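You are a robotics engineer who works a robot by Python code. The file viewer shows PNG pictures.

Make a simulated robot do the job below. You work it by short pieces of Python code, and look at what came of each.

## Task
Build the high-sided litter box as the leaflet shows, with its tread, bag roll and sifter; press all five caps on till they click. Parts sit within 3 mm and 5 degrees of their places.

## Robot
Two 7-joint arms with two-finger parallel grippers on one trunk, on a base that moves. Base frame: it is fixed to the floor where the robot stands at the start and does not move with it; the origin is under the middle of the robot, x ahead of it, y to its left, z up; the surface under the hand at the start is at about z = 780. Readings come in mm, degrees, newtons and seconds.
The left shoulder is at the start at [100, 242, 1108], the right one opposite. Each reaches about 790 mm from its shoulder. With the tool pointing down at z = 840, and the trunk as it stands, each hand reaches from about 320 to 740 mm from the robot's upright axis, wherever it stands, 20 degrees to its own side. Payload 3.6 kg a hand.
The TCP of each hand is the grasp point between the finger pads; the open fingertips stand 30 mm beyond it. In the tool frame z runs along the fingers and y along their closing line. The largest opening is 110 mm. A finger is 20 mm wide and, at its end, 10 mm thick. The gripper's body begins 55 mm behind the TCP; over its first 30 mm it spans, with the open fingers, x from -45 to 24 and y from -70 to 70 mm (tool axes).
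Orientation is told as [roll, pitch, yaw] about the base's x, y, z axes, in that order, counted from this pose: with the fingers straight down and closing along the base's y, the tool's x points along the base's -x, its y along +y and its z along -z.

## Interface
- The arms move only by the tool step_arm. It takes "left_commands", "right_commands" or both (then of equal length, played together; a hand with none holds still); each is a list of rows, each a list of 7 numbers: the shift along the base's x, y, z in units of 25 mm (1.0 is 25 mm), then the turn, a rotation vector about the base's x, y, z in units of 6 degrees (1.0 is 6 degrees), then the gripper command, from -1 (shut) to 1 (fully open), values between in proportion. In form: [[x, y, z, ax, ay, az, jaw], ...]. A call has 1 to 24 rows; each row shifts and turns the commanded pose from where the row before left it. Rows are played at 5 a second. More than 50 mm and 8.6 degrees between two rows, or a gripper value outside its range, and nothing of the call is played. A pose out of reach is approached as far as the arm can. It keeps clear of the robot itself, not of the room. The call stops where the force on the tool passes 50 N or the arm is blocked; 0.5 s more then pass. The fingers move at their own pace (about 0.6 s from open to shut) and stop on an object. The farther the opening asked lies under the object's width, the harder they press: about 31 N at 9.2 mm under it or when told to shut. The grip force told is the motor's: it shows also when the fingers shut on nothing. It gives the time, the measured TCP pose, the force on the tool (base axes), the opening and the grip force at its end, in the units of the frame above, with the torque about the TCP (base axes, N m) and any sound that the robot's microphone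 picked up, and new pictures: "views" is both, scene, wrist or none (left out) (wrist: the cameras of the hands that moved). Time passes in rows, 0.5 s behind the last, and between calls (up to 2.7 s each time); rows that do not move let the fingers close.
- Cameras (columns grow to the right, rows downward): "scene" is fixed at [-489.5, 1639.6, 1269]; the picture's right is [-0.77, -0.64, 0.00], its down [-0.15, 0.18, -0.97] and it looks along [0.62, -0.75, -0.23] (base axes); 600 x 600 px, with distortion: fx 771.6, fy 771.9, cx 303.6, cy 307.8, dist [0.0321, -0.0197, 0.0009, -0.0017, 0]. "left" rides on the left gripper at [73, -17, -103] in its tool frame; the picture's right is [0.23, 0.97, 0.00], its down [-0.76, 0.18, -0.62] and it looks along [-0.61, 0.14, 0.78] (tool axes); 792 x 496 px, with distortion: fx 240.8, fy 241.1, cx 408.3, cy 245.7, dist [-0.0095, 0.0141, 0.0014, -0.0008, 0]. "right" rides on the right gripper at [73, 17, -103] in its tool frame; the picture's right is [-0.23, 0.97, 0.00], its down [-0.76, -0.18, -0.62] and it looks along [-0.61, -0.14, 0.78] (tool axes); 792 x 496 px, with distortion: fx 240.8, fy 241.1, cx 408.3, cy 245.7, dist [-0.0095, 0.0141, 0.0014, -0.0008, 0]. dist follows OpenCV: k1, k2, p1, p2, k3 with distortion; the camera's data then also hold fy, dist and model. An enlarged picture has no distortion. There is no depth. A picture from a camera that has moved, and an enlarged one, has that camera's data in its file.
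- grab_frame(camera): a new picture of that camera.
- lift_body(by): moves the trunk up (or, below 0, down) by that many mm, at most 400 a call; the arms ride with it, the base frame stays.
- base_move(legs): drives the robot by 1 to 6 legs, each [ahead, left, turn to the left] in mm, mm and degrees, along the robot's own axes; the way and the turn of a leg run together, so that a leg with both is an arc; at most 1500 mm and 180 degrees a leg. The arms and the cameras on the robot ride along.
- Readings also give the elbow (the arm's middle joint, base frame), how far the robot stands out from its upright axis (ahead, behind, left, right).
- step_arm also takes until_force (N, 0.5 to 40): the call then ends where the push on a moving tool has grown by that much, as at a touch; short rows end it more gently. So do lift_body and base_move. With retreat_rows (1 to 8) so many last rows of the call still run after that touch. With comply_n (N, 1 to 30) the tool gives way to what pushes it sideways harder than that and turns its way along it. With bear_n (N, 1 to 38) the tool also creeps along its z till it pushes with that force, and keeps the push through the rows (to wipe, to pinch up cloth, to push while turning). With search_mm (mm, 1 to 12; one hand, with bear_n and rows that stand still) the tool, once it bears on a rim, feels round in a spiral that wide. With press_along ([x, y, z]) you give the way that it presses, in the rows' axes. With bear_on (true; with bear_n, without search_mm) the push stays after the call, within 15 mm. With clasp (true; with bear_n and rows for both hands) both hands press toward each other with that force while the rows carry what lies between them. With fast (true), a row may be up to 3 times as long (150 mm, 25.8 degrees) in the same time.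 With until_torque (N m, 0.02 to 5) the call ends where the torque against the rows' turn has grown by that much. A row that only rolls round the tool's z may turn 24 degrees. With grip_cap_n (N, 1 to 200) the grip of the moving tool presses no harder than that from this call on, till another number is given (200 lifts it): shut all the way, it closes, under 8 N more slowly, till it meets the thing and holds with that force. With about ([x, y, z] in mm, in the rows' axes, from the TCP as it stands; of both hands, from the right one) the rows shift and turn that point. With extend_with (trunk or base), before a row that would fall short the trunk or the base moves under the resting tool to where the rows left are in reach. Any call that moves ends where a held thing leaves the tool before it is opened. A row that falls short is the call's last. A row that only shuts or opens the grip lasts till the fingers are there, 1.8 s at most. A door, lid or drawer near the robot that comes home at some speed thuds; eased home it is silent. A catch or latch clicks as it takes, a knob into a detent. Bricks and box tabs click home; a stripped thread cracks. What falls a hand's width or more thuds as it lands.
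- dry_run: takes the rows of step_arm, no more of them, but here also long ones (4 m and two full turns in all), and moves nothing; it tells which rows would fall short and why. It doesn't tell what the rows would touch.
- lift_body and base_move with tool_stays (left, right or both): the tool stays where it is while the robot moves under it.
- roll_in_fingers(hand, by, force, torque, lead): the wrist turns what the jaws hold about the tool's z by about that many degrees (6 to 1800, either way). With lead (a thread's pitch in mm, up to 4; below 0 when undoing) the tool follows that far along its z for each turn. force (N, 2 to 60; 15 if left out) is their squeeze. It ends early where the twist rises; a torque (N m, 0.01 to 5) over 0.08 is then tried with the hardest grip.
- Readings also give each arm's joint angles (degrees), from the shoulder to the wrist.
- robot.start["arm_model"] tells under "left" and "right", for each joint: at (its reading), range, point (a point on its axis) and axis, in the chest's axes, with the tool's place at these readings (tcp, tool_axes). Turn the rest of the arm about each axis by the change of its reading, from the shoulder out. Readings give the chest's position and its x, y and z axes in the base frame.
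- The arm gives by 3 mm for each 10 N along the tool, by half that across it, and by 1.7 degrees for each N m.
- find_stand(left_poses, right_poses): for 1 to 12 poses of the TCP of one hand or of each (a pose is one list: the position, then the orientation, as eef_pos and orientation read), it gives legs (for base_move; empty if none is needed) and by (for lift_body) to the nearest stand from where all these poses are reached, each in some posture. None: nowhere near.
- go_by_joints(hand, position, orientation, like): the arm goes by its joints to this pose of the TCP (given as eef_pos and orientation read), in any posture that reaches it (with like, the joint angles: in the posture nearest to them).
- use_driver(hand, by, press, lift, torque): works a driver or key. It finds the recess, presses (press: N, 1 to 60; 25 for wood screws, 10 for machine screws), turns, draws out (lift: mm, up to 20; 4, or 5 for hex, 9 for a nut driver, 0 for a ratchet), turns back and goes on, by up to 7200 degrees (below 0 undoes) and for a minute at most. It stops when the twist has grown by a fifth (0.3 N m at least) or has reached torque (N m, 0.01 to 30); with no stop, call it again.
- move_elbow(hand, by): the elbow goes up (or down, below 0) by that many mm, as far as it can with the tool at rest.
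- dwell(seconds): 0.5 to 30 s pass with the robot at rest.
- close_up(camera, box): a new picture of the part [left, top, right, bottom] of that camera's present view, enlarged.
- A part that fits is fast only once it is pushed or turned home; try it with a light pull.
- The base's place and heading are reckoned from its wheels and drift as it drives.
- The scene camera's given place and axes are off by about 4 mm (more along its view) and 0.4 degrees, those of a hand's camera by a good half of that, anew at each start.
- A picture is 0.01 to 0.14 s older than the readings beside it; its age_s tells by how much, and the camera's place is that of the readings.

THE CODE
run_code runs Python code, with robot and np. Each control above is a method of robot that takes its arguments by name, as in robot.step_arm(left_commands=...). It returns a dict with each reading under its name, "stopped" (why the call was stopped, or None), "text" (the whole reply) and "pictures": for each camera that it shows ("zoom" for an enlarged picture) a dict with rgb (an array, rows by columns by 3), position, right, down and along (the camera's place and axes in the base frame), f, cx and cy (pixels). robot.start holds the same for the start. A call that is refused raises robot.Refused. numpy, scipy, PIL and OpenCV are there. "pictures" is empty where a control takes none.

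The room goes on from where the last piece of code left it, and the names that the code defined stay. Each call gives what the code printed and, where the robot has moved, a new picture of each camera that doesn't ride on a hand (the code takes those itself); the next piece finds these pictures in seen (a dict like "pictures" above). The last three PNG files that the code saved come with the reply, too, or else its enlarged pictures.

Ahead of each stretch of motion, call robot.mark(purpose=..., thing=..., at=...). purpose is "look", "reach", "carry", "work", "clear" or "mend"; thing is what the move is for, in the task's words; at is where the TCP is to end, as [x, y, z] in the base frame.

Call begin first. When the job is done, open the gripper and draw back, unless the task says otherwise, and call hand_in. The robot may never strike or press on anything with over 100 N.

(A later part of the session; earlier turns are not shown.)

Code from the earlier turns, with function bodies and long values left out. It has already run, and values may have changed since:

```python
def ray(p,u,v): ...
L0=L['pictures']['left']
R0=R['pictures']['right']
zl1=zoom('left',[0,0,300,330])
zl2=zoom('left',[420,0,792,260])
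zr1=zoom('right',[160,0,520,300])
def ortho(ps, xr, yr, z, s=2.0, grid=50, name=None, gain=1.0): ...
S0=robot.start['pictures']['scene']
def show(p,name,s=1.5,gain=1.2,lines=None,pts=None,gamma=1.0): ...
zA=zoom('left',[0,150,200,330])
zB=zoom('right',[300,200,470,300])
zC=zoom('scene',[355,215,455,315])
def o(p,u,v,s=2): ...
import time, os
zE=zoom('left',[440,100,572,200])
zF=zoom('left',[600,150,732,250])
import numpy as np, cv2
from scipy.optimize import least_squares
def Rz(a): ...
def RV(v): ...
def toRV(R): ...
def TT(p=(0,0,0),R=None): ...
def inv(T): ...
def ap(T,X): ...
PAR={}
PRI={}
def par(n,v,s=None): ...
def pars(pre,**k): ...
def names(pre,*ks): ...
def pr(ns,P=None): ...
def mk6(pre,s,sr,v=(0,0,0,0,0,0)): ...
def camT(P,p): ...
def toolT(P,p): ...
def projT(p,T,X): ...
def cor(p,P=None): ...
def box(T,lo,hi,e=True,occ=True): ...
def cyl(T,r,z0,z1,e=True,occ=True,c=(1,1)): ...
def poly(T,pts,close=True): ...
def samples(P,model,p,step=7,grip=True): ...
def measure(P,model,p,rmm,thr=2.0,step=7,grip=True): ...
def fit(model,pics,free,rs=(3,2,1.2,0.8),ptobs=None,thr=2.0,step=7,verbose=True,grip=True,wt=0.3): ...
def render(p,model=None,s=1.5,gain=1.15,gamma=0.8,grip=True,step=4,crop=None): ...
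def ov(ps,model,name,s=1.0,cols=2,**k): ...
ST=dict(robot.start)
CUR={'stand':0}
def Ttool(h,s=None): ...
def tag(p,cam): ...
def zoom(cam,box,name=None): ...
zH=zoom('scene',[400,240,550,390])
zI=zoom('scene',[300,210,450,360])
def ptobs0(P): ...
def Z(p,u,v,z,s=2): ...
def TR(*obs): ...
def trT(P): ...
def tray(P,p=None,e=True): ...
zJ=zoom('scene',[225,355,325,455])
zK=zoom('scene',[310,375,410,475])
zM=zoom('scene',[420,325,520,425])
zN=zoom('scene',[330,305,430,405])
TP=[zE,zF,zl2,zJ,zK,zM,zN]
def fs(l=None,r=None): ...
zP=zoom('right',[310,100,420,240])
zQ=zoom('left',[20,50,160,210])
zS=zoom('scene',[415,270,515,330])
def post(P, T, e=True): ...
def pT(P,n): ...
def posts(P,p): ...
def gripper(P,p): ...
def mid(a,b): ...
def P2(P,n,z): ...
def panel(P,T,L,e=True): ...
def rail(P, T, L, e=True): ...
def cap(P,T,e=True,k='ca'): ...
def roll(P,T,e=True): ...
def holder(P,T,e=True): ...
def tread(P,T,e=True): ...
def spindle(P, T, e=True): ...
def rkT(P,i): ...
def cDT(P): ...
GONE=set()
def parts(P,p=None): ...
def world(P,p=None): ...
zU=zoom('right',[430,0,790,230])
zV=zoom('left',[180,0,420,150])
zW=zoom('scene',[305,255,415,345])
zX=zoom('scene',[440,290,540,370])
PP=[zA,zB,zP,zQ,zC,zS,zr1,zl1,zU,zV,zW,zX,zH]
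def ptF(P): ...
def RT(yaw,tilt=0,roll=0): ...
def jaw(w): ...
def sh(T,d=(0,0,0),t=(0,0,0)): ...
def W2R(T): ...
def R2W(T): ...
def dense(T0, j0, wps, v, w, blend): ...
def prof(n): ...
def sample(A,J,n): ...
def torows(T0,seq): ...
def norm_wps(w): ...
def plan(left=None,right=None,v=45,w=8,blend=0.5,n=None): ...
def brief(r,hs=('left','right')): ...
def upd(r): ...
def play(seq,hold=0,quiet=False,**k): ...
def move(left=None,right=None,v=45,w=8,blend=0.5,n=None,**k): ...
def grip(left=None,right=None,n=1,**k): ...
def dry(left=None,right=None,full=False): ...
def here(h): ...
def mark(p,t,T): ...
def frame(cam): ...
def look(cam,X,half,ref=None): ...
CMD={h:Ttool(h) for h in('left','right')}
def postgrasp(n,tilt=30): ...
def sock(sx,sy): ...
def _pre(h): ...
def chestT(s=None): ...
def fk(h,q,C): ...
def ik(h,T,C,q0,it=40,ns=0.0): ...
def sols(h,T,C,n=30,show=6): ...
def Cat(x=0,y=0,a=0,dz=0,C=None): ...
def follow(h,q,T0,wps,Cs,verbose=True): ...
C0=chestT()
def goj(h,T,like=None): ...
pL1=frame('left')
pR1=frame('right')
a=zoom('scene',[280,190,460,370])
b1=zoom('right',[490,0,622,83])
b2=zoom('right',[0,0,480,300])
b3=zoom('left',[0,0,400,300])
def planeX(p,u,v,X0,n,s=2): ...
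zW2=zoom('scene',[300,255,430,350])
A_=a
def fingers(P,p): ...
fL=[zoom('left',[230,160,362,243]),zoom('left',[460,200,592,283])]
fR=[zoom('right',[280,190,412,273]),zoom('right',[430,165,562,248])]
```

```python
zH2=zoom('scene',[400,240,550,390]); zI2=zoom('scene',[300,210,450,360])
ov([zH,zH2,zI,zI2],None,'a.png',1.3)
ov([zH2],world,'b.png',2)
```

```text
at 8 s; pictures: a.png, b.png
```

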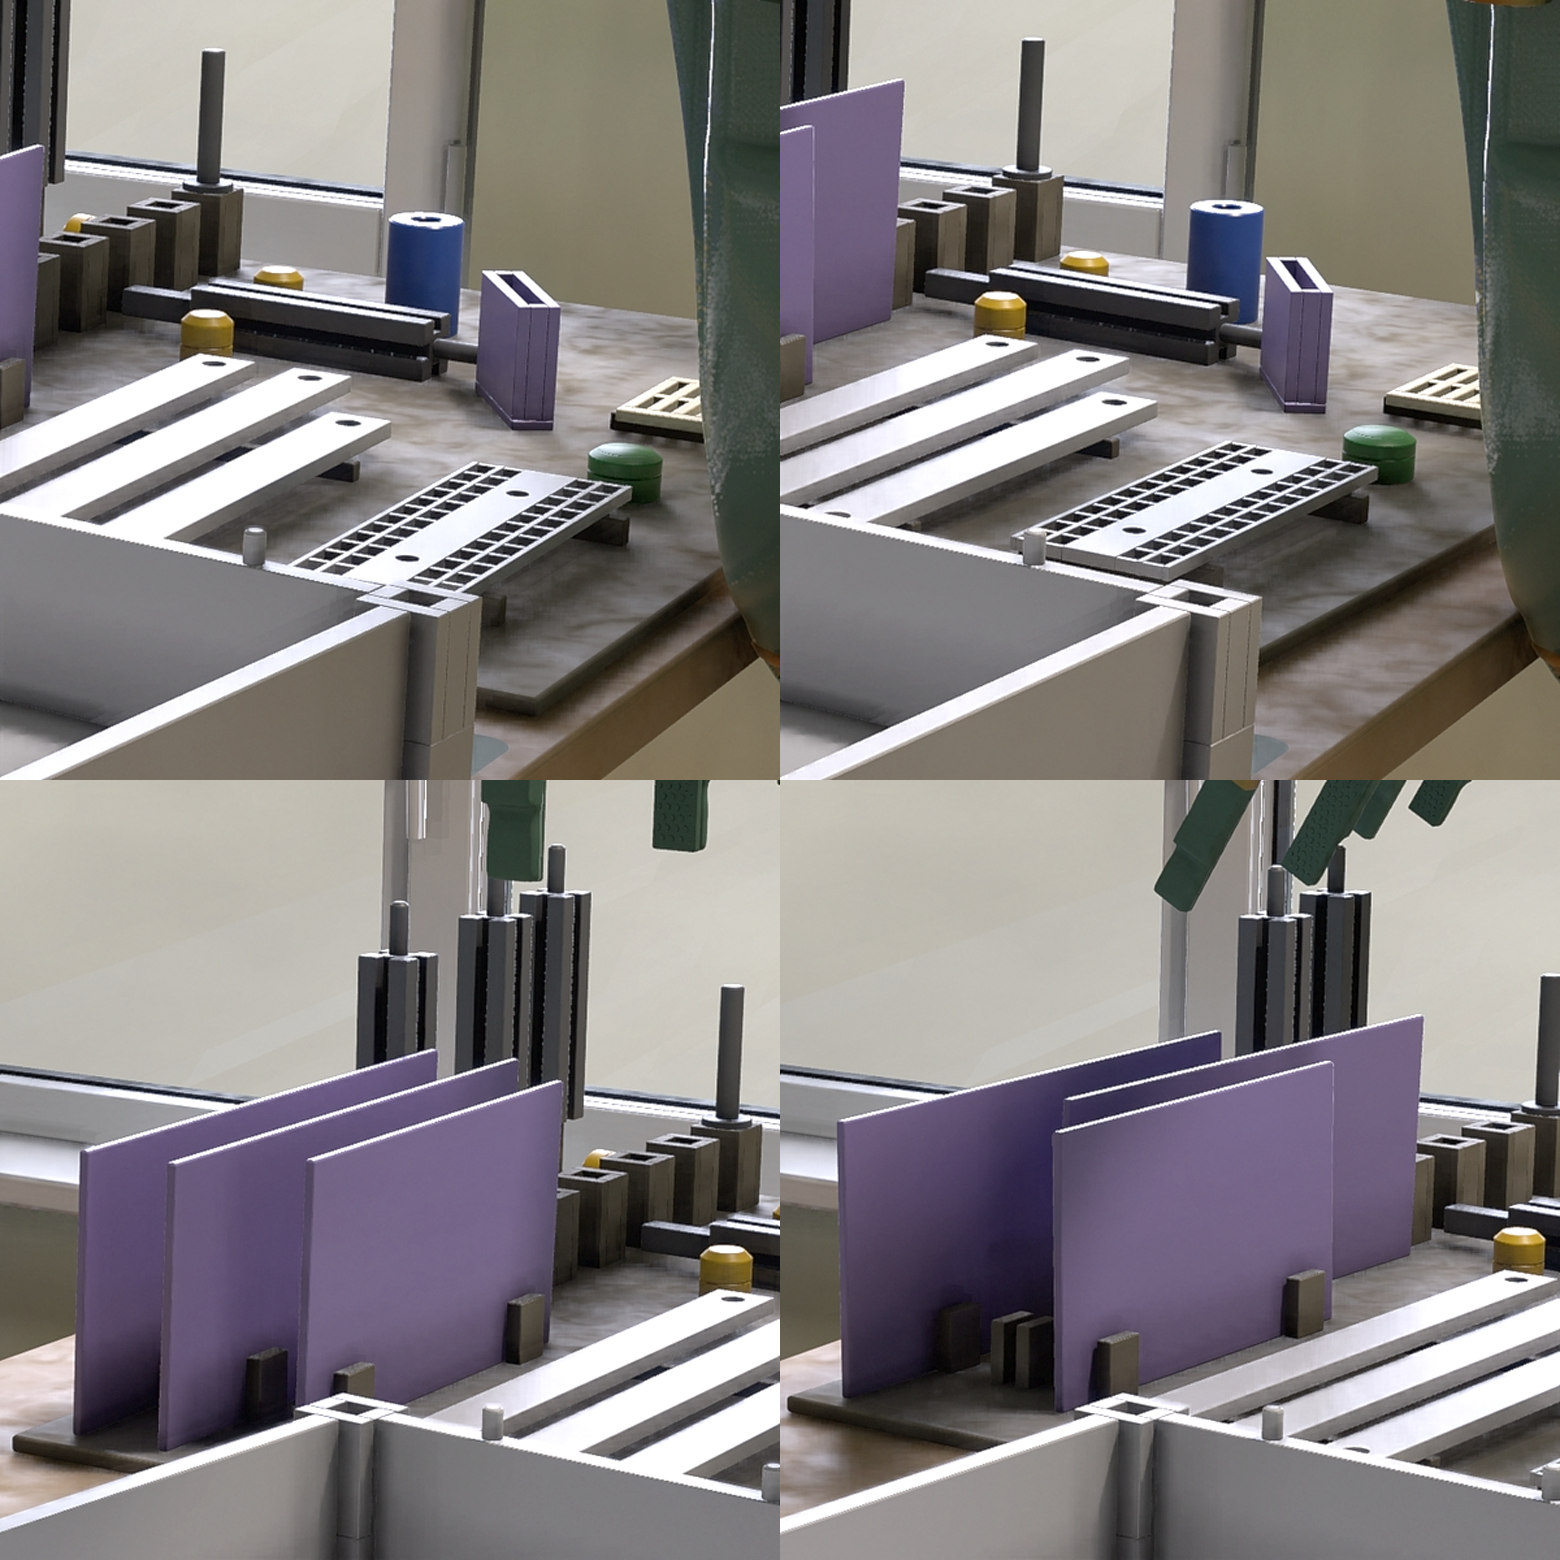

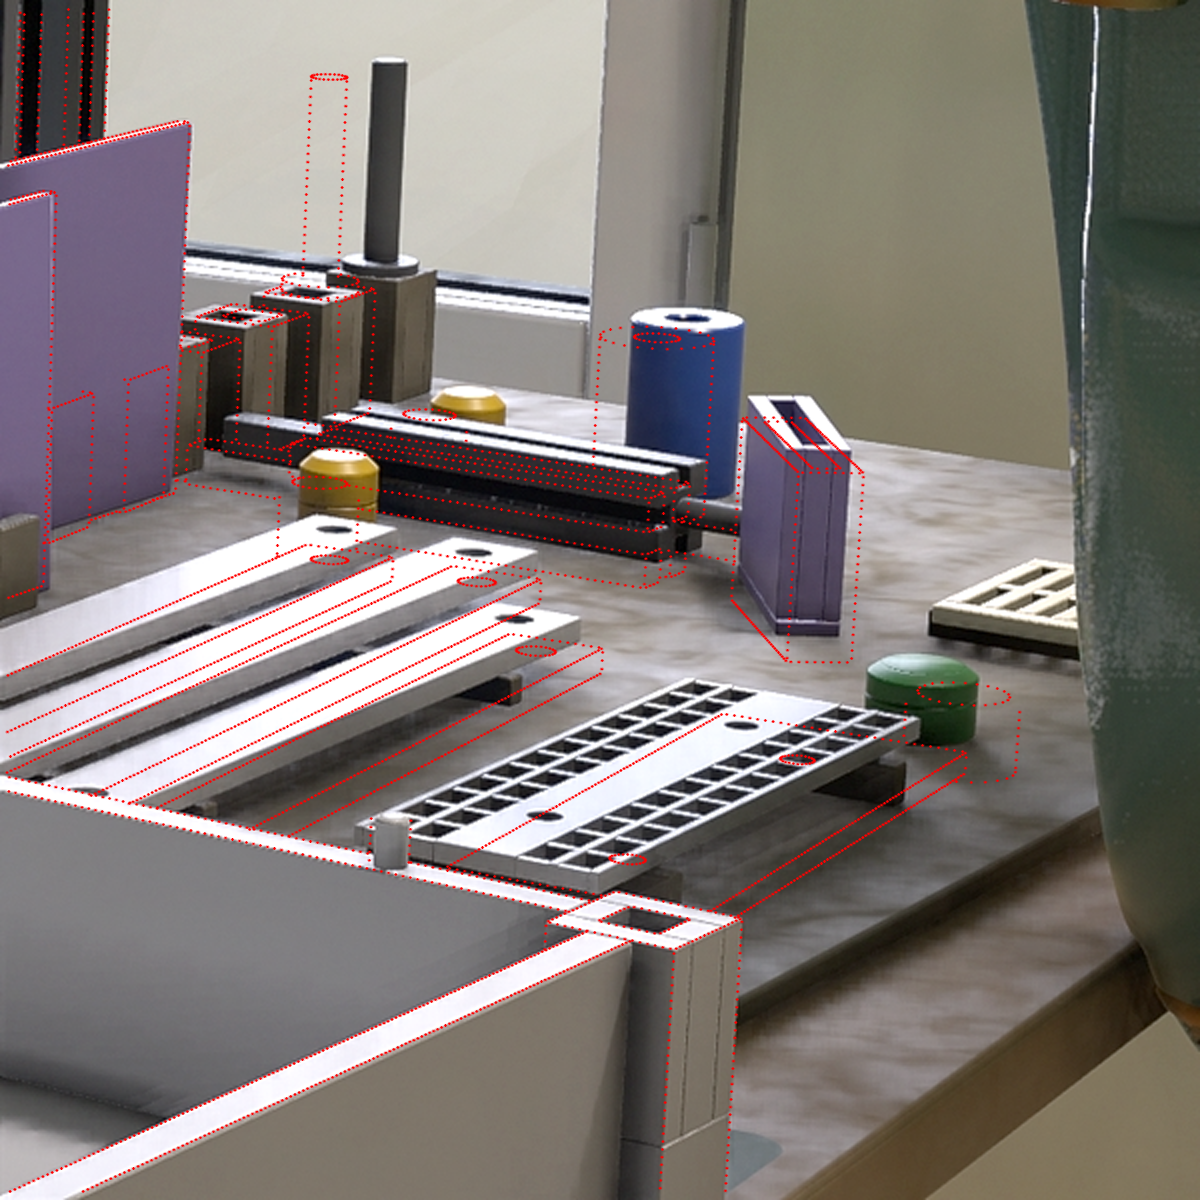

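```python
ONB=['p4','r1','r2','r3','cA','cB','ro','ho','td','rk','gc']
ORIG={n:PAR[n] for k in ONB for n in names(k,'x','y','a') if n in PAR}
BC=np.array([385.,-20,0])
def bT(P): return TT(BC+[P['bd.x'],P['bd.y'],0],Rz(P['bd.a']))@TT(-BC)
def onboard(P):
    P=dict(P);T=bT(P)
    for k in ONB:
        P[k+'.x'],P[k+'.y'],_=ap(T,(ORIG[k+'.x'],ORIG[k+'.y'],0))
        if k+'.a' in ORIG:P[k+'.a']=ORIG[k+'.a']+P['bd.a']
    return P
x=np.array([545.97,103.64,0])-BC-Rz(-3.8)@(np.array([505.85,148.75,0])-BC);print(x)
pars('bd',x=x[0],y=x[1],a=-3.8)
zS2=zoom('scene',[415,260,515,360]);zX2=zoom('scene',[440,290,540,390])
fit(lambda P,p:world(onboard(P),p),[zH2,zS2,zX2,zI2],names('bd'),rs=(4,2.5,1.5,1))
Pn=onboard(PAR)
for n in ORIG: par(n,Pn[n])
pr(list(ORIG)); ov([zS2,zX2],world,'a.png',1.3)
```

```text
[ 29.2  -36.73   0.  ]
  bd.x 27.61(0.09), bd.y -32.17(0.13), bd.a -4.38(0.02)
  med|res| mm: ['0.25/1517/2241', '0.21/1438/2403', '0.15/1136/1634', '0.23/1584/2171']
p4.x 543.82, p4.y -187.48, p4.a -2.85, r1.x 383.32, r1.y 115.56, r1.a 0.40, r2.x 433.58, r2.y 85.85, r2.a 0.41, r3.x 483.66, r3.y 86.15, r3.a 0.41, cA.x 518.27, cA.y -140.65, cB.x 533.69, cB.y -258.33, ro.x 458.21, ro.y -270.77, ho.x 356.07, ho.y -141.17, ho.a -55.70, td.x 270.62, td.y 130.66, td.a 0.40, rk.x 615.24, rk.y -123.23, rk.a 0.44, gc.x 255.84, gc.y -16.43
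at 8 s; pictures: a.png
```

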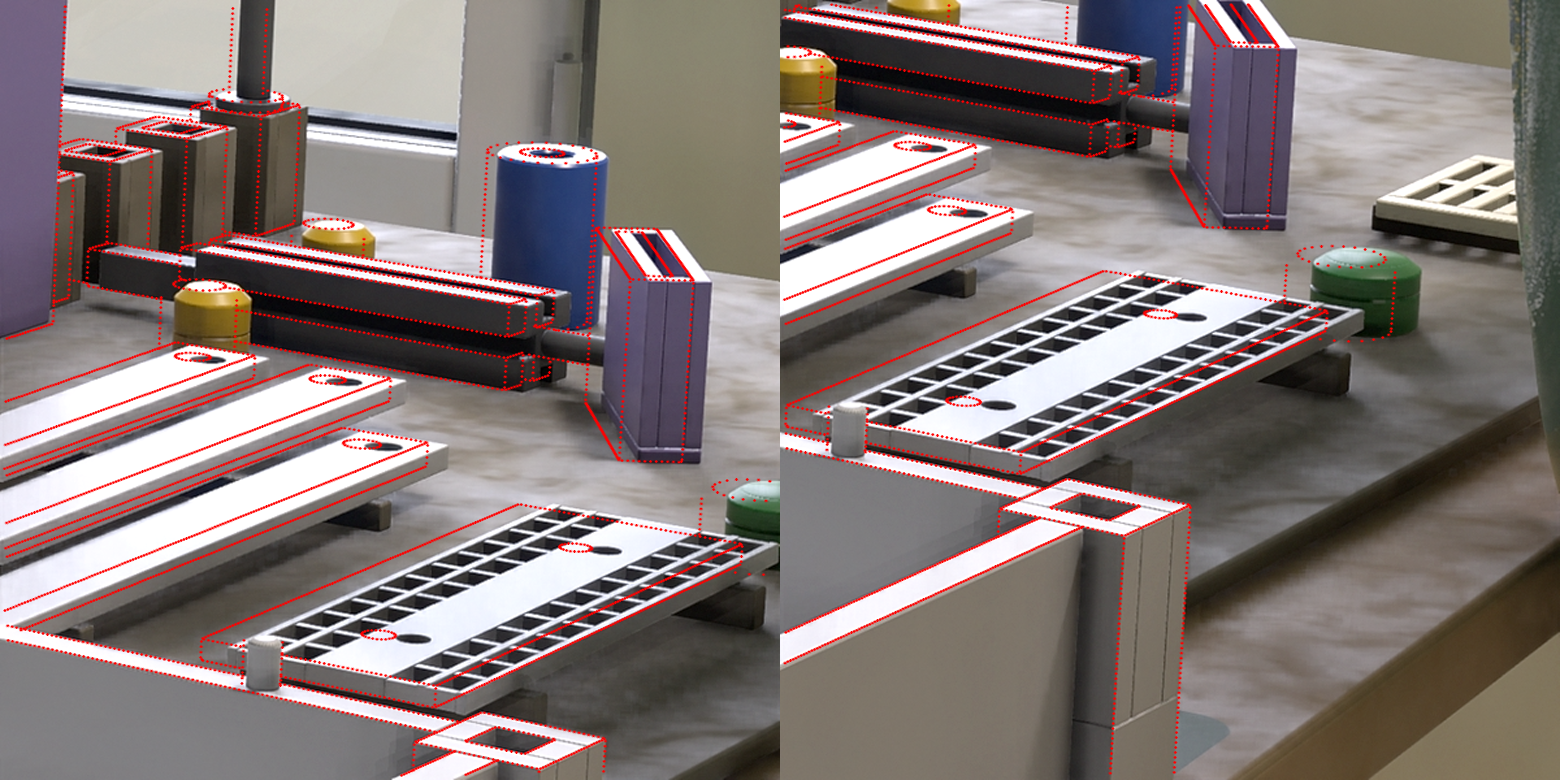

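```python
prs=[((329,77),(389,61),911),((656,338),(686,317),846.5),((328,559),(334,529),803.5),((476,582),(474,551),803.5),((535,651),(513,619),803.5),((796,759),(741,725),806.4),((626,859),(544,816),806.4)]
A1=np.array([Z(zH,*a_,z) for a_,b_,z in prs]);B1=np.array([Z(zH2,*b_,z) for a_,b_,z in prs]);print(B1-A1)
def f(x):
    P=dict(PAR);P.update({'bd.x':x[0],'bd.y':x[1],'bd.a':x[2]});return (projT(zH2,camT(PAR,zH2),ap(bT(P),A1))-np.array([b_ for a_,b_,z in prs])/2).ravel()
s=least_squares(f,[27,-32,-4]);print(s.x,s.fun)
pars('bd',x=s.x[0],y=s.x[1],a=s.x[2])
fit(lambda P,p:world(onboard(P),p),[zH2,zS2,zX2,zI2],names('bd'),rs=(1.5,1))
Pn=onboard(PAR)
for n in ORIG: par(n,Pn[n])
pr(list(ORIG)); ov([zS2,zX2],world,'a.png',1.3)
```

```text
[[  1.8 -46.1   0. ]
 [  8.9 -39.2   0. ]
 [ 19.4 -37.4   0. ]
 [ 20.7 -36.4   0. ]
 [ 23.9 -30.7   0. ]
 [ 28.2 -23.3   0. ]
 [ 36.1 -22.8   0. ]]
[ 20.74 -32.76  -3.71] [-0.88 -0.47  0.59  0.8   0.16 -0.24  0.27  0.75  0.45 -0.18 -0.42 -0.28 -0.17 -0.25]
  bd.x 20.96(0.04), bd.y -32.94(0.10), bd.a -3.76(0.01)
  med|res| mm: ['0.11/2183/2266', '0.10/2378/2452', '0.10/1604/1698', '0.14/1977/2126']
p4.x 538.61, p4.y -186.83, p4.a -2.24, r1.x 374.86, r1.y 114.47, r1.a 1.02, r2.x 425.44, r2.y 85.30, r2.a 1.03, r3.x 475.52, r3.y 86.14, r3.a 1.02, cA.x 512.56, cA.y -140.28, cB.x 529.24, cB.y -257.79, ro.x 453.90, ro.y -271.03, ho.x 350.38, ho.y -142.54, ho.a -55.08, td.x 262.01, td.y 128.36, td.a 1.02, rk.x 609.34, rk.y -121.82, rk.a 1.06, gc.x 248.81, gc.y -18.88
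at 8 s; pictures: a.png
```

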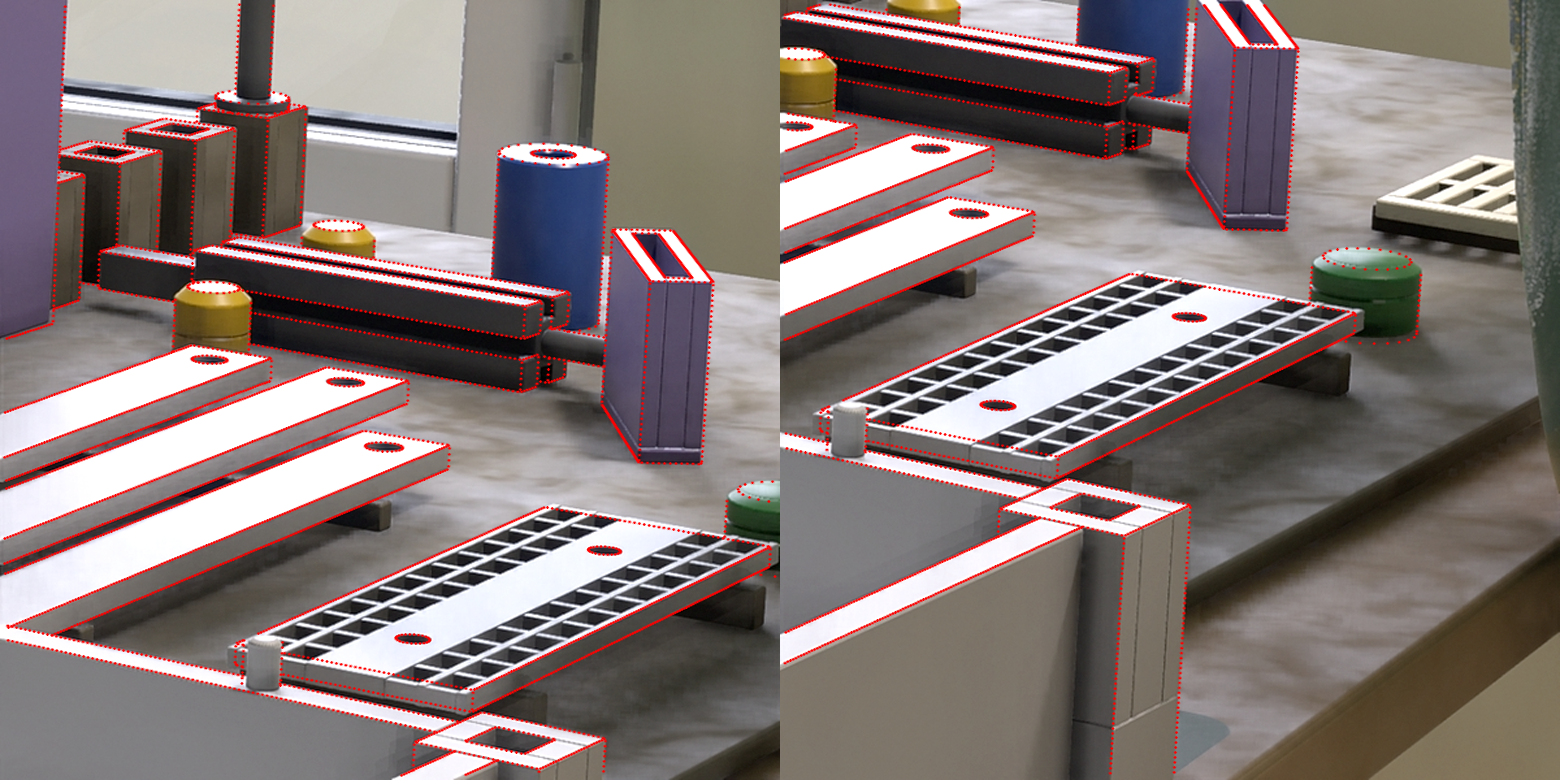

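```python
XN={'left':TT((73,-17,-103),RV([-32.53,-25.73,73.77])),'right':TT((73,17,-103),RV([-27.41,-34.58,98.71]))}
NP=[0];LASTP={}
def tag(p,cam):
    p['cam']=cam
    Rm=np.array([p['right'],p['down'],p['along']],float).T; U,_,Vt=np.linalg.svd(Rm); p['Tn']=TT(p['position'],U@Vt)
    if cam!='scene':
        p.setdefault('stand',CUR['stand']); p['tool']=p['Tn']@inv(XN[cam]); p.setdefault('open',ST[cam+'_opening'])
        key=(cam,tuple(np.round(p['position'],2)),p['stand'])
        if key not in LASTP: NP[0]+=1; LASTP[key]='k%d'%NP[0]; mk6(LASTP[key],0.6,0.1)
        p['pid']=LASTP[key]
    return p
for p in [L0,R0,zl1,zl2,zr1,zA,zB,zE,zF,zP,zQ,zU,zV,pL1,pR1,b1,b2,b3]+fL+fR: tag(p,p['cam'])
print(LASTP)
old={n:PAR[n] for n in names('cleft')+names('cright')}
fit(fingers,fL+fR,names('cleft')+names('cright')+names('fi'),rs=(2,1.2,0.8),grip=False)
print(old)
ov(fL+fR,fingers,'a.png',0.8,grip=False,gamma=0.6)
```

```text
{('left', (np.float64(263.6), np.float64(275.4), np.float64(1192.8)), 0): 'k1', ('right', (np.float64(335.2), np.float64(-41.4), np.float64(1166.7)), 0): 'k2', ('left', (np.float64(497.2), np.float64(-62.4), np.float64(1069.6)), 0): 'k3', ('right', (np.float64(558.1), np.float64(-278.1), np.float64(1073.8)), 0): 'k4'}
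  cleft.x 0.68(0.59), cleft.y 2.78(0.64), cleft.z -0.63(0.82), cleft.rx -0.08(0.20), cleft.ry -0.03(0.20), cleft.rz -0.13(0.18), cright.x -0.14(0.43), cright.y 2.23(0.61), cright.z 3.22(1.07), cright.rx -0.07(0.21), cright.ry 0.12(0.17), cright.rz -0.04(0.15), fi.dw 0.26(0.23), fi.a 9.59(0.08), fi.z 30.02(0.30)
  med|res| mm: ['0.14/101/192', '0.02/143/173', '0.05/114/178', '0.11/187/187']
{'cleft.x': 1.5242944446473397, 'cleft.y': 1.218140030551582, 'cleft.z': 0.718425383704883, 'cleft.rx': -0.06417613815903589, 'cleft.ry': -0.1577035269888378, 'cleft.rz': -0.06548751857096624, 'cright.x': 0.8912795557212718, 'cright.y': 1.8320499111956166, 'cright.z': 2.535261512454479, 'cright.rx': -0.19339982936512473, 'cright.ry': 0.02933286965392845, 'cright.rz': -0.17358640759647592}
at 8 s; pictures: a.png
```

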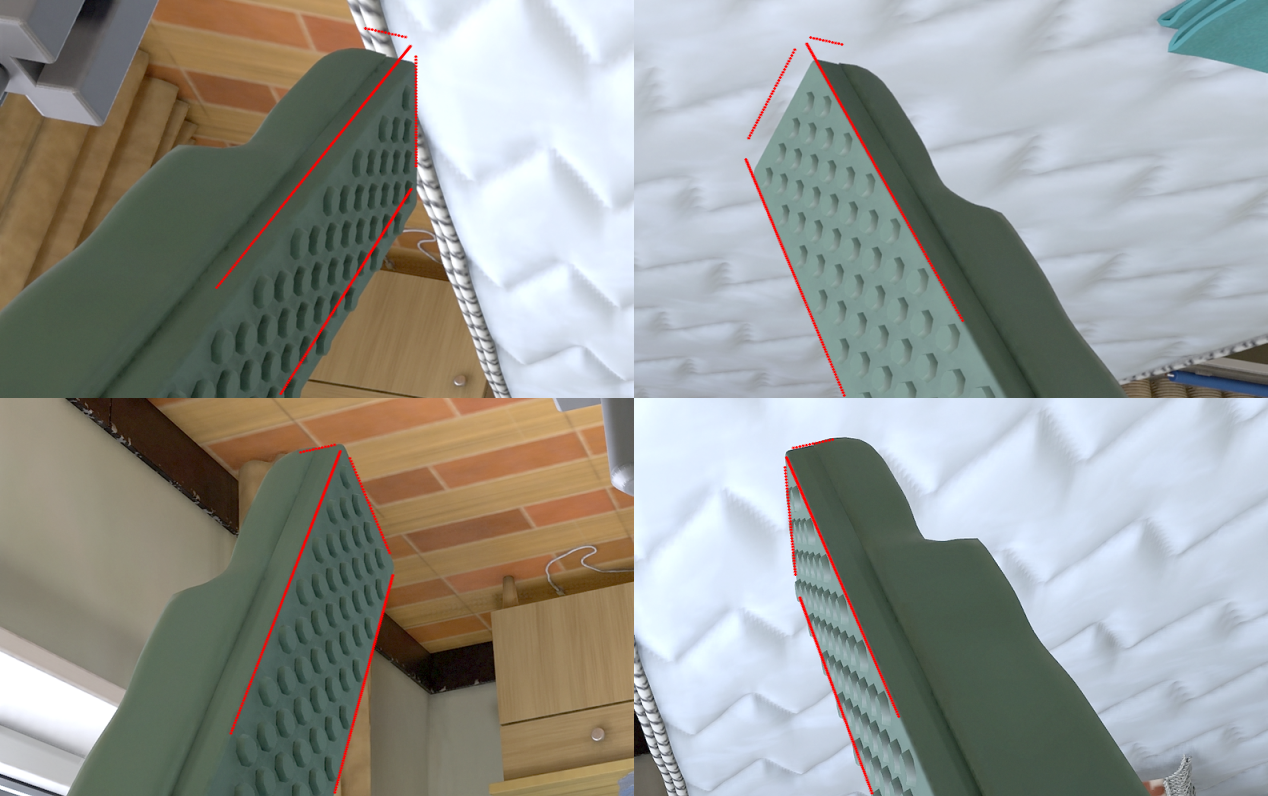

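```python
FC=[(fL[0],-1,1,519,77),(fL[0],-1,-1,521,252),(fL[1],1,1,226,73),(fL[1],1,-1,149,218),(fR[0],-1,1,431,55),(fR[0],-1,-1,493,212),(fR[1],1,1,190,67),(fR[1],1,-1,204,250)]
def ptC(P):
    r=[]
    for p,s,a_,u,v in FC: r+=list((projT(p,camT(P,p),ap(toolT(P,p),(a_*P['fi.a'],s*(p['open']/2+P['fi.dw']),P['fi.z'])))-[u,v])/3)
    return np.array(r)
fit(None,[],names('cleft')+names('cright')+names('fi'),rs=(1,1),ptobs=ptC);print(ptC(PAR)*3)
fit(fingers,fL+fR,names('cleft')+names('cright')+names('fi'),rs=(0.6,0.4),grip=False,ptobs=ptC)
ov(fL+fR,fingers,'a.png',0.8,grip=False,gamma=0.6)
```

```text
cleft.x -0.20(0.70), cleft.y -0.31(0.66), cleft.z 1.33(0.76), cleft.rx -0.01(0.23), cleft.ry -0.03(0.23), cleft.rz -0.16(0.14), cright.x -0.06(0.66), cright.y 1.89(0.68), cright.z 2.84(1.12), cright.rx -0.09(0.24), cright.ry 0.08(0.23), cright.rz -0.30(0.18), fi.dw 0.32(0.24), fi.a 9.78(0.12), fi.z 29.95(0.30)
  med|res| mm: []
[ 1.23 -2.19 -0.56  3.81  0.28 -1.32 -1.21 -0.24 -0.91  1.77  2.19  1.35 -1.76  1.67  0.76 -4.46]
  cleft.x -0.10(0.51), cleft.y -0.27(0.52), cleft.z 1.10(0.65), cleft.rx -0.01(0.19), cleft.ry -0.05(0.18), cleft.rz -0.15(0.08), cright.x -0.28(0.41), cright.y 2.15(0.58), cright.z 3.18(1.04), cright.rx -0.00(0.20), cright.ry 0.18(0.16), cright.rz -0.30(0.12), fi.dw 0.34(0.23), fi.a 9.73(0.07), fi.z 29.95(0.30)
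  med|res| mm: ['0.07/119/187', '0.01/169/169', '0.05/110/178', '0.03/183/186']
at 8 s; pictures: a.png
```

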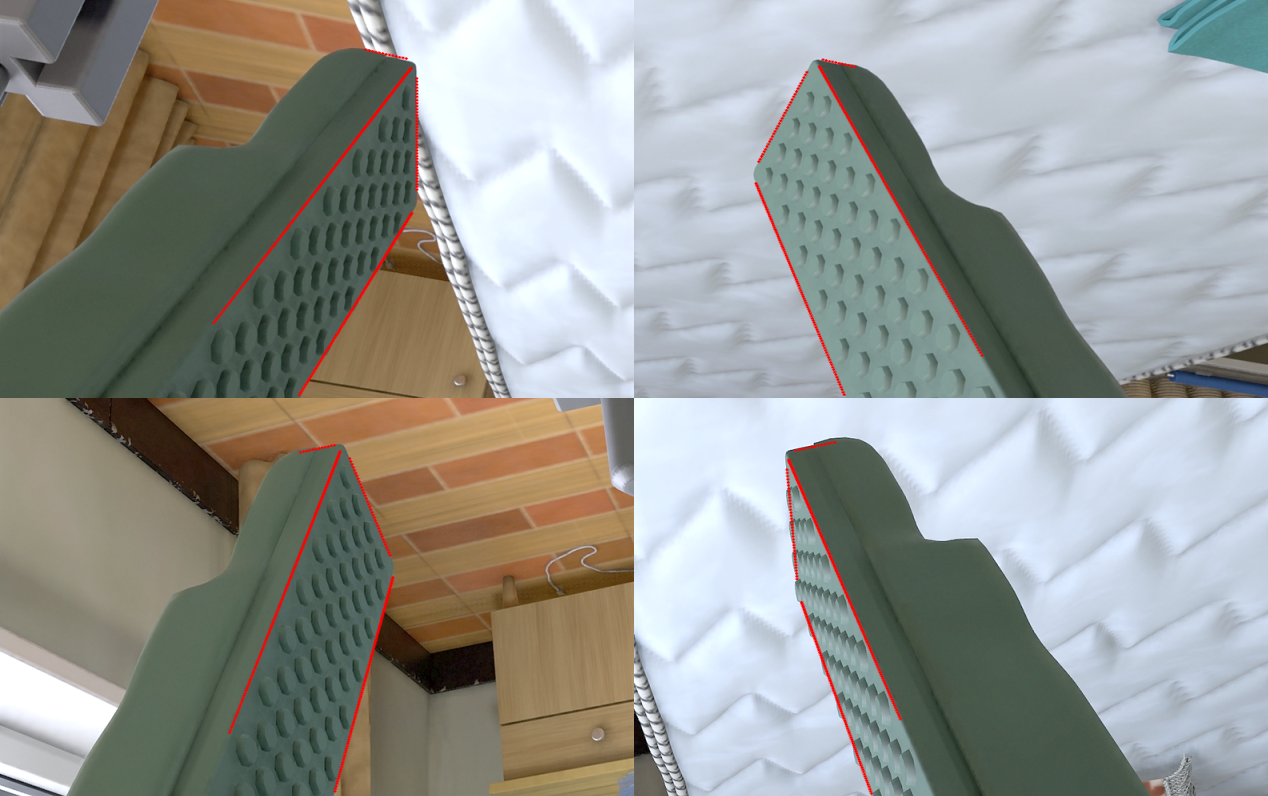

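```python
pars('on1',x=505.85,y=148.75,a=4.9);pars('on2',x=550.63,y=152,a=4.76);pars('on3',x=595.48,y=156.2,a=4.84);pars('td',l=197)
for p in PP+TP: p['ep']=0
for p in fL+fR: p['ep']='f'
def both(P,p):
    ep=p.get('ep')
    if ep=='f': return fingers(P,p)
    if ep==0:
        P=dict(P);T=inv(bT(P))
        for k in ONB:
            P[k+'.x'],P[k+'.y'],_=ap(T,(P[k+'.x'],P[k+'.y'],0))
            if k+'.a' in ORIG:P[k+'.a']-=P['bd.a']
        for k in('n1','n2','n3'):
            for j in 'xya':P[k+'.'+j]=P['o'+k+'.'+j]
        return world(P,p)+post(P,pT(P,'p1'))
    return world(P,p)
c1=zoom('right',[330,0,620,215]);c2=zoom('left',[40,0,400,215]);c3=zoom('right',[330,0,462,83])
NEW=[c1,c2,c3,pL1,zS2,zX2,zW2,zI2]
fr=[n for k in('p1','p2','p3','p4','n1','n2','n3','on1','on2','on3','r1','r2','r3','cA','cB','cC','cD','ro','ho','td','rk') for n in names(k,'x','y','a') if n in PAR]
fr+=names('po','w','g','tw','tl','bl','pl')+names('pa','L','S','H')+names('ra','L','S','z')+names('td','l','z')+names('rk','d','z')+['zt','zb']+names('tr','x','y','a','A','B','H','zb')+names('bd')+names('cleft')+names('cright')+names('cscene')+names('fi')+sum([names(k) for k in('k1','k2','k3','k4')],[])
t0=time.time(); sd=fit(both,[zA,zB,zP,zQ,zC,zS,zl1,zU,zV,zW,zX,zE,zF,zJ,zK,zM,zN]+NEW+fL+fR,fr,rs=(2,1.0),ptobs=lambda P:np.r_[ptC(P),ptF(P)/2],step=14); print(time.time()-t0)
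ov([c1,c2,c3,pL1],world,'a.png',1.0)
```

```text
p1.x 659.64(0.32), p1.y -40.67(0.40), p1.a 1.76(0.75), p2.x 698.42(0.39), p2.y -189.44(0.40), p2.a 5.22(0.28), p3.x 723.89(0.47), p3.y -289.55(0.44), p3.a 1.60(0.27), p4.x 537.39(0.39), p4.y -186.96(0.36), p4.a -2.18(0.09), n1.x 545.63(0.36), n1.y 102.84(0.71), n1.a 0.91(0.13), n2.x 585.35(0.33), n2.y 2.32(0.71), n2.a -0.27(0.09), n3.x 635.35(0.38), n3.y 109.55(0.53), n3.a 0.87(0.12), on1.x 506.02(0.29), on1.y 148.01(0.37), on1.a 4.91(0.09), on2.x 550.88(0.31), on2.y 151.54(0.37), on2.a 4.84(0.09), on3.x 595.60(0.35), on3.y 155.69(0.40), on3.a 4.83(0.11), r1.x 374.81(0.25), r1.y 113.74(0.37), r1.a 1.08(0.06), r2.x 425.35(0.24), r2.y 84.73(0.37), r2.a 1.10(0.06), r3.x 475.38(0.26), r3.y 85.64(0.37), r3.a 1.09(0.06), cA.x 512.59(0.33), cA.y -140.56(0.37), cB.x 529.27(0.40), cB.y -257.83(0.39), cC.x 707.02(0.47), cC.y -96.44(0.44), cD.x 680.10(0.49), cD.y -303.74(0.45), cD.a -10.14(0.69), ro.x 454.01(0.39), ro.y -271.00(0.42), ho.x 350.55(0.33), ho.y -142.61(0.45), ho.a -55.13(0.14), td.x 261.98(0.26), td.y 127.64(0.48), td.a 1.05(0.08), rk.x 609.25(0.34), rk.y -122.09(0.38), rk.a 1.08(0.08), po.w 29.54(0.05), po.g 7.33(0.08), po.tw 13.49(0.12), po.tl 44.07(0.27), po.bl 129.46(0.23), po.pl 27.07(0.14), pa.L 310.40(0.35), pa.S 230.06(0.42), pa.H 128.43(0.11), ra.L 330.34(0.29), ra.S 250.06(0.27), ra.z 803.41(0.14), td.l 197.69(0.55), td.z 806.31(0.15), rk.d 55.02(0.07), rk.z 832.56(0.19), zt 779.06(0.30), zb 786.85(0.17), tr.x 245.10(0.53), tr.y 577.74(0.48), tr.a -0.99(0.06), tr.A 329.93(0.23), tr.B 250.17(0.18), tr.H 858.71(0.10), tr.zb 785.90(0.18), bd.x 21.03(0.09), bd.y -32.95(0.17), bd.a -3.75(0.02), cleft.x 0.11(0.28), cleft.y -0.05(0.29), cleft.z 0.87(0.39), cleft.rx -0.00(0.08), cleft.ry -0.14(0.08), cleft.rz -0.07(0.07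), cright.x -0.14(0.29), cright.y 1.74(0.31), cright.z 2.90(0.47), cright.rx -0.18(0.09), cright.ry 0.10(0.09), cright.rz -0.17(0.08), cscene.x 1.01(1.73), cscene.y 4.36(0.30), cscene.z 1.39(0.96), cscene.rx -0.18(0.01), cscene.ry -0.37(0.05), cscene.rz -0.19(0.02), fi.dw 0.34(0.15), fi.a 9.78(0.11), fi.z 29.77(0.28), k1.x -0.50(0.37), k1.y 0.60(0.38), k1.z -0.59(0.37), k1.rx -0.03(0.07), k1.ry -0.08(0.08), k1.rz -0.03(0.07), k2.x -0.10(0.37), k2.y 0.20(0.37), k2.z 0.16(0.43), k2.rx 0.02(0.08), k2.ry -0.00(0.08), k2.rz -0.00(0.08), k3.x 0.22(0.34), k3.y -0.61(0.39), k3.z -0.17(0.40), k3.rx 0.02(0.08), k3.ry 0.07(0.08), k3.rz 0.09(0.07), k4.x -0.66(0.39), k4.y 0.41(0.42), k4.z -0.17(0.42), k4.rx -0.06(0.08), k4.ry -0.03(0.08), k4.rz 0.03(0.08)
  med|res| mm: ['0.17/697/731', '0.13/604/679', '0.13/624/639', '0.10/628/663', '0.10/1054/1088', '0.08/1206/1225', '0.32/1070/1137', '0.11/527/614', '0.06/486/496', '0.07/849/918', '0.07/1002/1016', '0.22/194/204', '0.14/178/183', '0.03/375/377', '0.08/332/333', '0.08/551/561', '0.06/547/578', '0.11/557/573', '0.23/476/585', '0.15/212/219', '0.28/425/473', '0.09/1321/1336', '0.08/902/922', '0.10/789/862', '0.13/1043/1122']
102.56204843521118
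at 8 s; pictures: a.png
```

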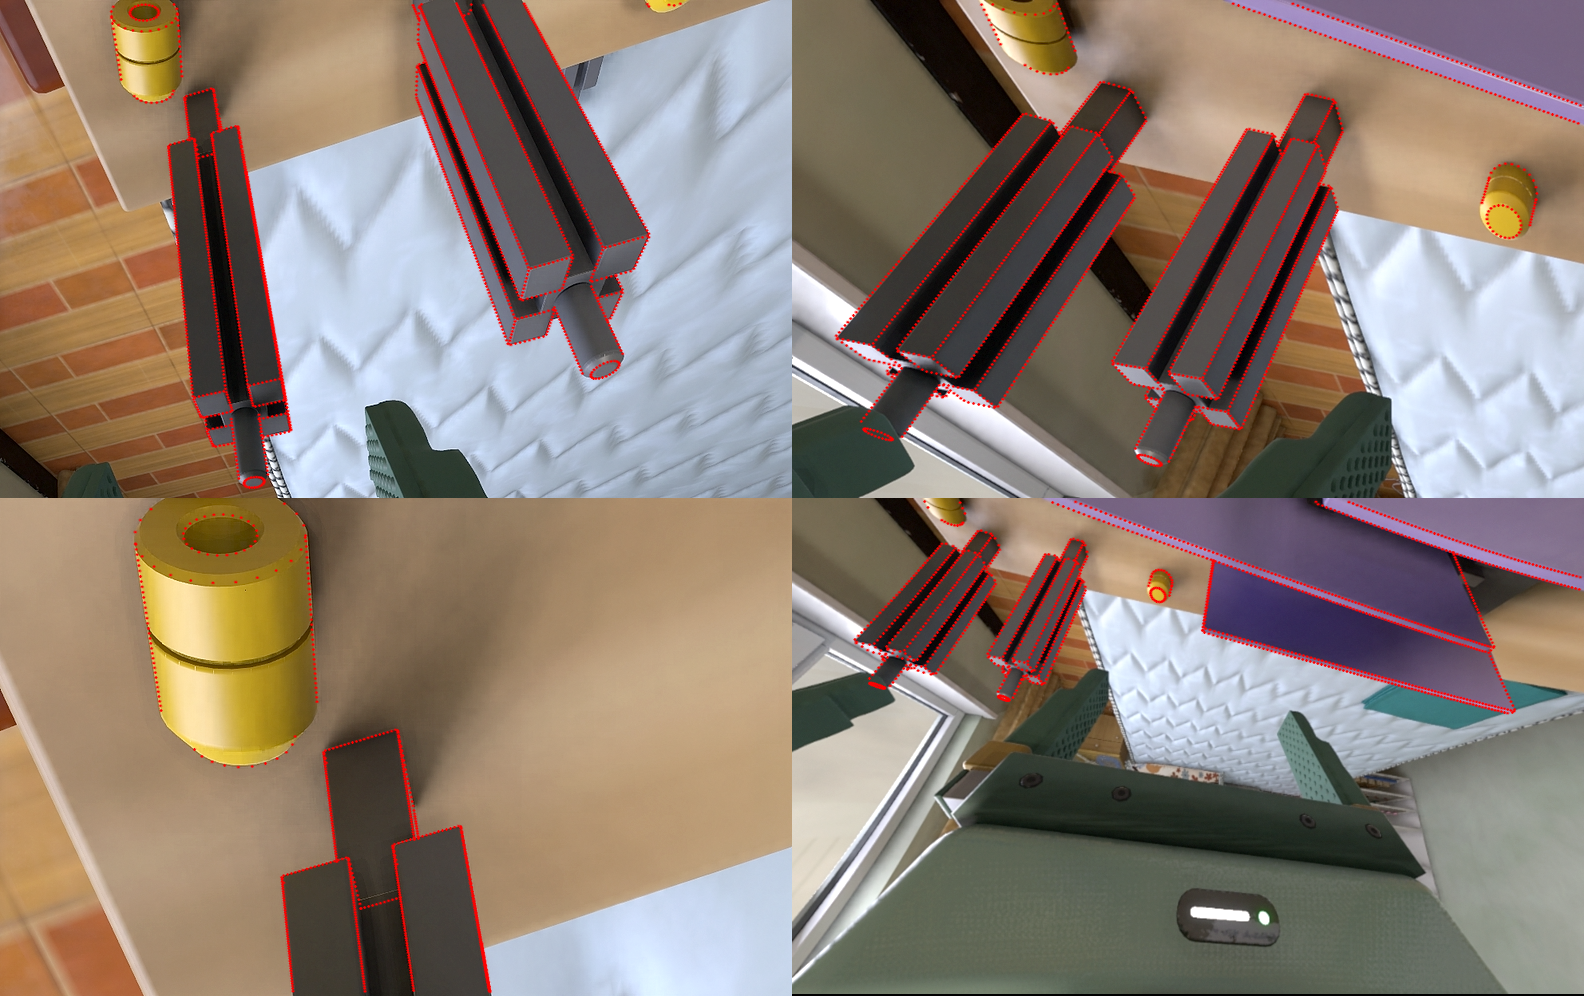

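```python
for n in names('cleft')+names('cright')+names('cscene'): PRI[n]=(PAR[n],max(sd[n],0.02))
lib4=r'''
def surf(m,d=5):
    if m['k']=='box':
        g=[np.linspace(a,b,max(2,int((b-a)/d)+2)) for a,b in zip(m['lo'],m['hi'])];X=np.stack(np.meshgrid(*g,indexing='ij'),-1).reshape(-1,3)
        X=X[((np.abs(X-m['lo'])<1e-6)|(np.abs(X-m['hi'])<1e-6)).any(1)]
    else:
        a=np.linspace(0,2*np.pi,max(8,int(6.3*m['r']/d)),endpoint=False);z=np.linspace(m['z0'],m['z1'],max(2,int((m['z1']-m['z0'])/d)+2))
        X=np.array([(m['r']*np.cos(t),m['r']*np.sin(t),k) for t in a for k in z]+[(0,0,m['z0']),(0,0,m['z1'])])
    return ap(m['T'],X)
def sdf(m,X):
    Q=ap(inv(m['T']),X)
    if m['k']=='box': q=np.abs(Q-(m['lo']+m['hi'])/2)-(m['hi']-m['lo'])/2
    else: q=np.stack([np.hypot(Q[:,0],Q[:,1])-m['r'],np.abs(Q[:,2]-(m['z0']+m['z1'])/2)-(m['z1']-m['z0'])/2],1)
    return np.linalg.norm(np.maximum(q,0),axis=1)+np.minimum(q.max(1),0)
I4=np.eye(4)
_FING=np.r_[surf(box(I4,(-10,0,4),(10,10.5,30)),4),surf(box(I4,(-12,0,-44),(12,16,4)),5),surf(box(I4,(-15,-2,-55),(15,18,-44)),5)]
_BODY=np.r_[surf(box(I4,(-45,-70,-85),(24,70,-55)),6),surf(box(I4,(-45,-64,-122),(32,64,-85)),8),surf(cyl(I4,40,-175,-122),10)]
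def handpts(h,w):
    F=_FING+[0,w/2,0]
    cam=surf(box(XN[h],(-24,-16,-28),(24,16,4)),6)
    return {'finger':np.r_[F,F*[1,-1,1]],'body':np.r_[_BODY,cam]}
HELD={'left':None,'right':None}   # (name, function(P,T)->prims, T in tool frame)
def solids(ms): return [m for m in ms if m['k'] in('box','cyl') and m['occ']]
def clearance(h,seq,skip=(),held=True,arm=True,C=None,q=None):
    O=[(n,m) for n,m in obstacles() if n not in skip];best={}
    Hp=None
    if held and HELD[h]: Hp=np.concatenate([surf(m,5) for m in solids(HELD[h][1](PAR,HELD[h][2]))])
    C=R2W(chestT()) if C is None else C;q=np.array(ST[h+'_joint angles']) if q is None else q;Tp=CMD[h];worst=99
    for i,(T,j) in enumerate(seq):
        rv=toRV(T[:3,:3]@Tp[:3,:3].T);ns=int(max(np.linalg.norm(T[:3,3]-Tp[:3,3])/12,np.linalg.norm(rv)/3))+1
        G=handpts(h,(j+1)*55 if not HELD[h] else ST[h+'_opening'])
        if Hp is not None:G['held']=Hp
        for k in range(1,ns+1):
            Tw=R2W(TT(Tp[:3,3]+(T[:3,3]-Tp[:3,3])*k/ns,RV(rv*k/ns)@Tp[:3,:3]));S={g:(ap(Tw,X),0) for g,X in G.items()}
            if arm and k==ns:
                q,e,m_,Pp=ik(h,Tw,C,q,12,ns=3);t=np.linspace(0,1,14)[:,None];worst=min(worst,m_.min())
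                S['arm']=(np.r_[Pp[1]+t*(Pp[3]-Pp[1]),Pp[3]+t*(Pp[5]-Pp[3])],58)
            for g,(X,r) in S.items():
                c=X.mean(0);R=np.linalg.norm(X-c,axis=1).max()+r
                for n,m in O:
                    if sdf(m,c[None])[0]-R>60: continue
                    d=sdf(m,X).min()-r
                    if d<best.get((g,n),(60,))[0]: best[(g,n)]=(d,i)
        Tp=T
    out=sorted(best.items(),key=lambda x:x[1][0])[:6]
    print(' clear %s (%d rows): '%(h,len(seq))+', '.join('%s-%s %.0f@%d'%(g,n,d,i) for (g,n),(d,i) in out)+(' | q %s margin %.0f'%(q.round().astype(int).tolist(),worst) if arm else ''))
    return out[0][1][0] if out else 60
def check(left=None,right=None,skip=(),dr=True,**k):
    seq=plan(left,right,**k);d=min(clearance(h,seq[h],skip) for h in seq);ok=True
    if dr:
        N=len(next(iter(seq.values())));ii=np.unique(np.round(np.linspace(0,N-1,min(N,24))).astype(int))
        r=robot.dry_run(**{h+'_commands':torows(CMD[h],[seq[h][i] for i in ii]) for h in seq});ok='every row is in reach' in r['text']
        if not ok: print(' dry:',r['text'].replace('\n',' | ')[:700])
    return seq,d,ok
def go(left=None,right=None,skip=(),lim=3,v=45,w=8,blend=0.5,n=None,**k):
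    seq,d,ok=check(left,right,skip,v=v,w=w,blend=blend,n=n)
    if d<lim or not ok: raise RuntimeError('path not clear / not in reach')
    return play(seq,**k)
def sync(h,p): CMD[h]=W2R(toolT(PAR,p))
'''
open('lib4.py','w').write(lib4); exec(lib4)
TAB=TT((141,0,0),Rz(4.78))
BUILT={}
def named_parts(P):
    zb=P['zb'];d={}
    for n in('p2','p3','p4'): d[n]=post(P,pT(P,n))
    for n,l in(('n1','S'),('n2','L'),('n3','L')): d[n]=panel(P,P2(P,n,zb),P['pa.'+l])
    for n,l in(('r1','S'),('r2','L'),('r3','L')): d[n]=rail(P,P2(P,n,P['ra.z']),P['ra.'+l])
    for n,z in(('cA',zb),('cB',zb),('cC',P['zt'])): d[n]=cap(P,TT((P[n+'.x'],P[n+'.y'],z)))
    d['cD']=cap(P,cDT(P));d['gc']=cap(P,TT((P['gc.x'],P['gc.y'],zb)),k='gc');d['ro']=roll(P,TT((P['ro.x'],P['ro.y'],zb)))
    d['ho']=holder(P,P2(P,'ho',zb));d['td']=tread(P,P2(P,'td',P['td.z']));d['sp']=spindle(P,rkT(P,4)@TT((0,0,P['rk.z'])))
    d['rack']=[box(rkT(P,i),(-15,-15,zb),(15,15,P['rk.z'])) for i in range(5)]
    d['si']=[box(bT(P),(185,-290,zb),(280,-90,806))]
    return {k:v for k,v in d.items() if k not in GONE}
def obstacles():
    P=PAR;d=named_parts(P)
    d['tray']=tray(P,e=False)+[box(trT(P),(-141,-181,780),(141,253,786))]
    d['board']=[box(bT(P)@TAB,(5,-370,779),(495,300,786.8))]
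    d['table']=[box(TAB,(0,-392,745),(592,1400,779.5))]
    d['leaflet']=[box(TAB,(400,640,779),(560,1080,1090))]
    d['bed']=[box(TAB,(560,-385,0),(2600,1200,550))]; d['wall']=[box(TAB,(-1500,-1400,0),(3000,-1220,2500)),box(TAB,(600,-1220,480),(1800,-1160,540))]
    for k,f in BUILT.items(): d[k]=f(P)
    return [(n,m) for n,ms in d.items() for m in solids(ms)]
print(inv(TAB)[:3]@np.array([[760,749,828,1035,1000],[-340,-186,-1170,-1154,-312],[0]*5,[1]*5]))
sync('left',pL1);sync('right',pR1);print(CMD['left'][:3,3],CMD['right'][:3,3])
T4=pT(PAR,'p4');c4=ap(T4,(0,0,98));G4=TT((c4[0],c4[1],PAR['zb']+34),RT(PAR['p4.a'],20))
GR=postgrasp('p3')
check(left=[(sh(G4,(0,40,170)),70),(sh(G4,t=(0,0,-70)),52),G4],skip=('p4',))
check(right=[GR],skip=('p3',))
q=np.array(ST['left_joint angles']);CT=Cat(-200,580)
for R in (RT(-91,70,180),RT(-1,70,180)):
    print('place');follow('left',q,here('left'),[G4,sh(G4,(0,100,200)),TT(sock(1,1)+[0,0,170],R),TT(sock(1,1)+[0,0,95],R)],[C0,C0,C0,CT,CT])
```

```text
[[  588.51   590.39   587.11   794.73   830.01]
 [ -390.4   -236.02 -1223.18 -1224.48  -382.5 ]
 [    0.       0.       0.       0.       0.  ]]
[ 610.67  -41.73 1016.33] [ 673.83 -290.59 1021.58]
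 clear left (10 rows): finger-board 2@9, finger-table 10@9, body-ho 25@9, finger-ro 27@9, body-ro 32@9, finger-ho 34@9 | q [82, -20, -91, 74, 85, -111, 127] margin 3
 clear right (3 rows): body-p2 24@2, finger-p2 35@2 | q [118, 34, -122, 67, -101, 56, -161] margin 11
place
  wp 0 [  81  -20  -90   73   85 -111  127] minmargin 3 err 0.1 elbow [ 363  109 1004] low 1004
  wp 1 [ 127   -1  -95   99  124 -101  129] minmargin 5 err 0.1 elbow [ 385  207 1231] low 1024
  wp 2 [ 68  40 -35  86 147 -93 151] minmargin 17 err 0.2 elbow [ 124 1012  984] low 984
  wp 3 [ 57  36 -29  83 142 -96 144] minmargin 18 err 0.1 elbow [108 995 940] low 940
place
  wp 0 [  81  -20  -90   73   85 -111  127] minmargin 3 err 0.1 elbow [ 363  109 1004] low 1004
  wp 1 [ 127   -1  -95   99  124 -101  129] minmargin 5 err 0.1 elbow [ 385  207 1231] low 1024
  wp 2 [ 105   46  -96  132   49 -101  -57] minmargin 12 err 0.0 elbow [ 144 1028 1115] low 1115
  wp 3 [ 88  46 -92 129  34 -99 -59] minmargin 13 err 0.0 elbow [ 137 1026 1044] low 1044
at 8 s; pictures: scene
```

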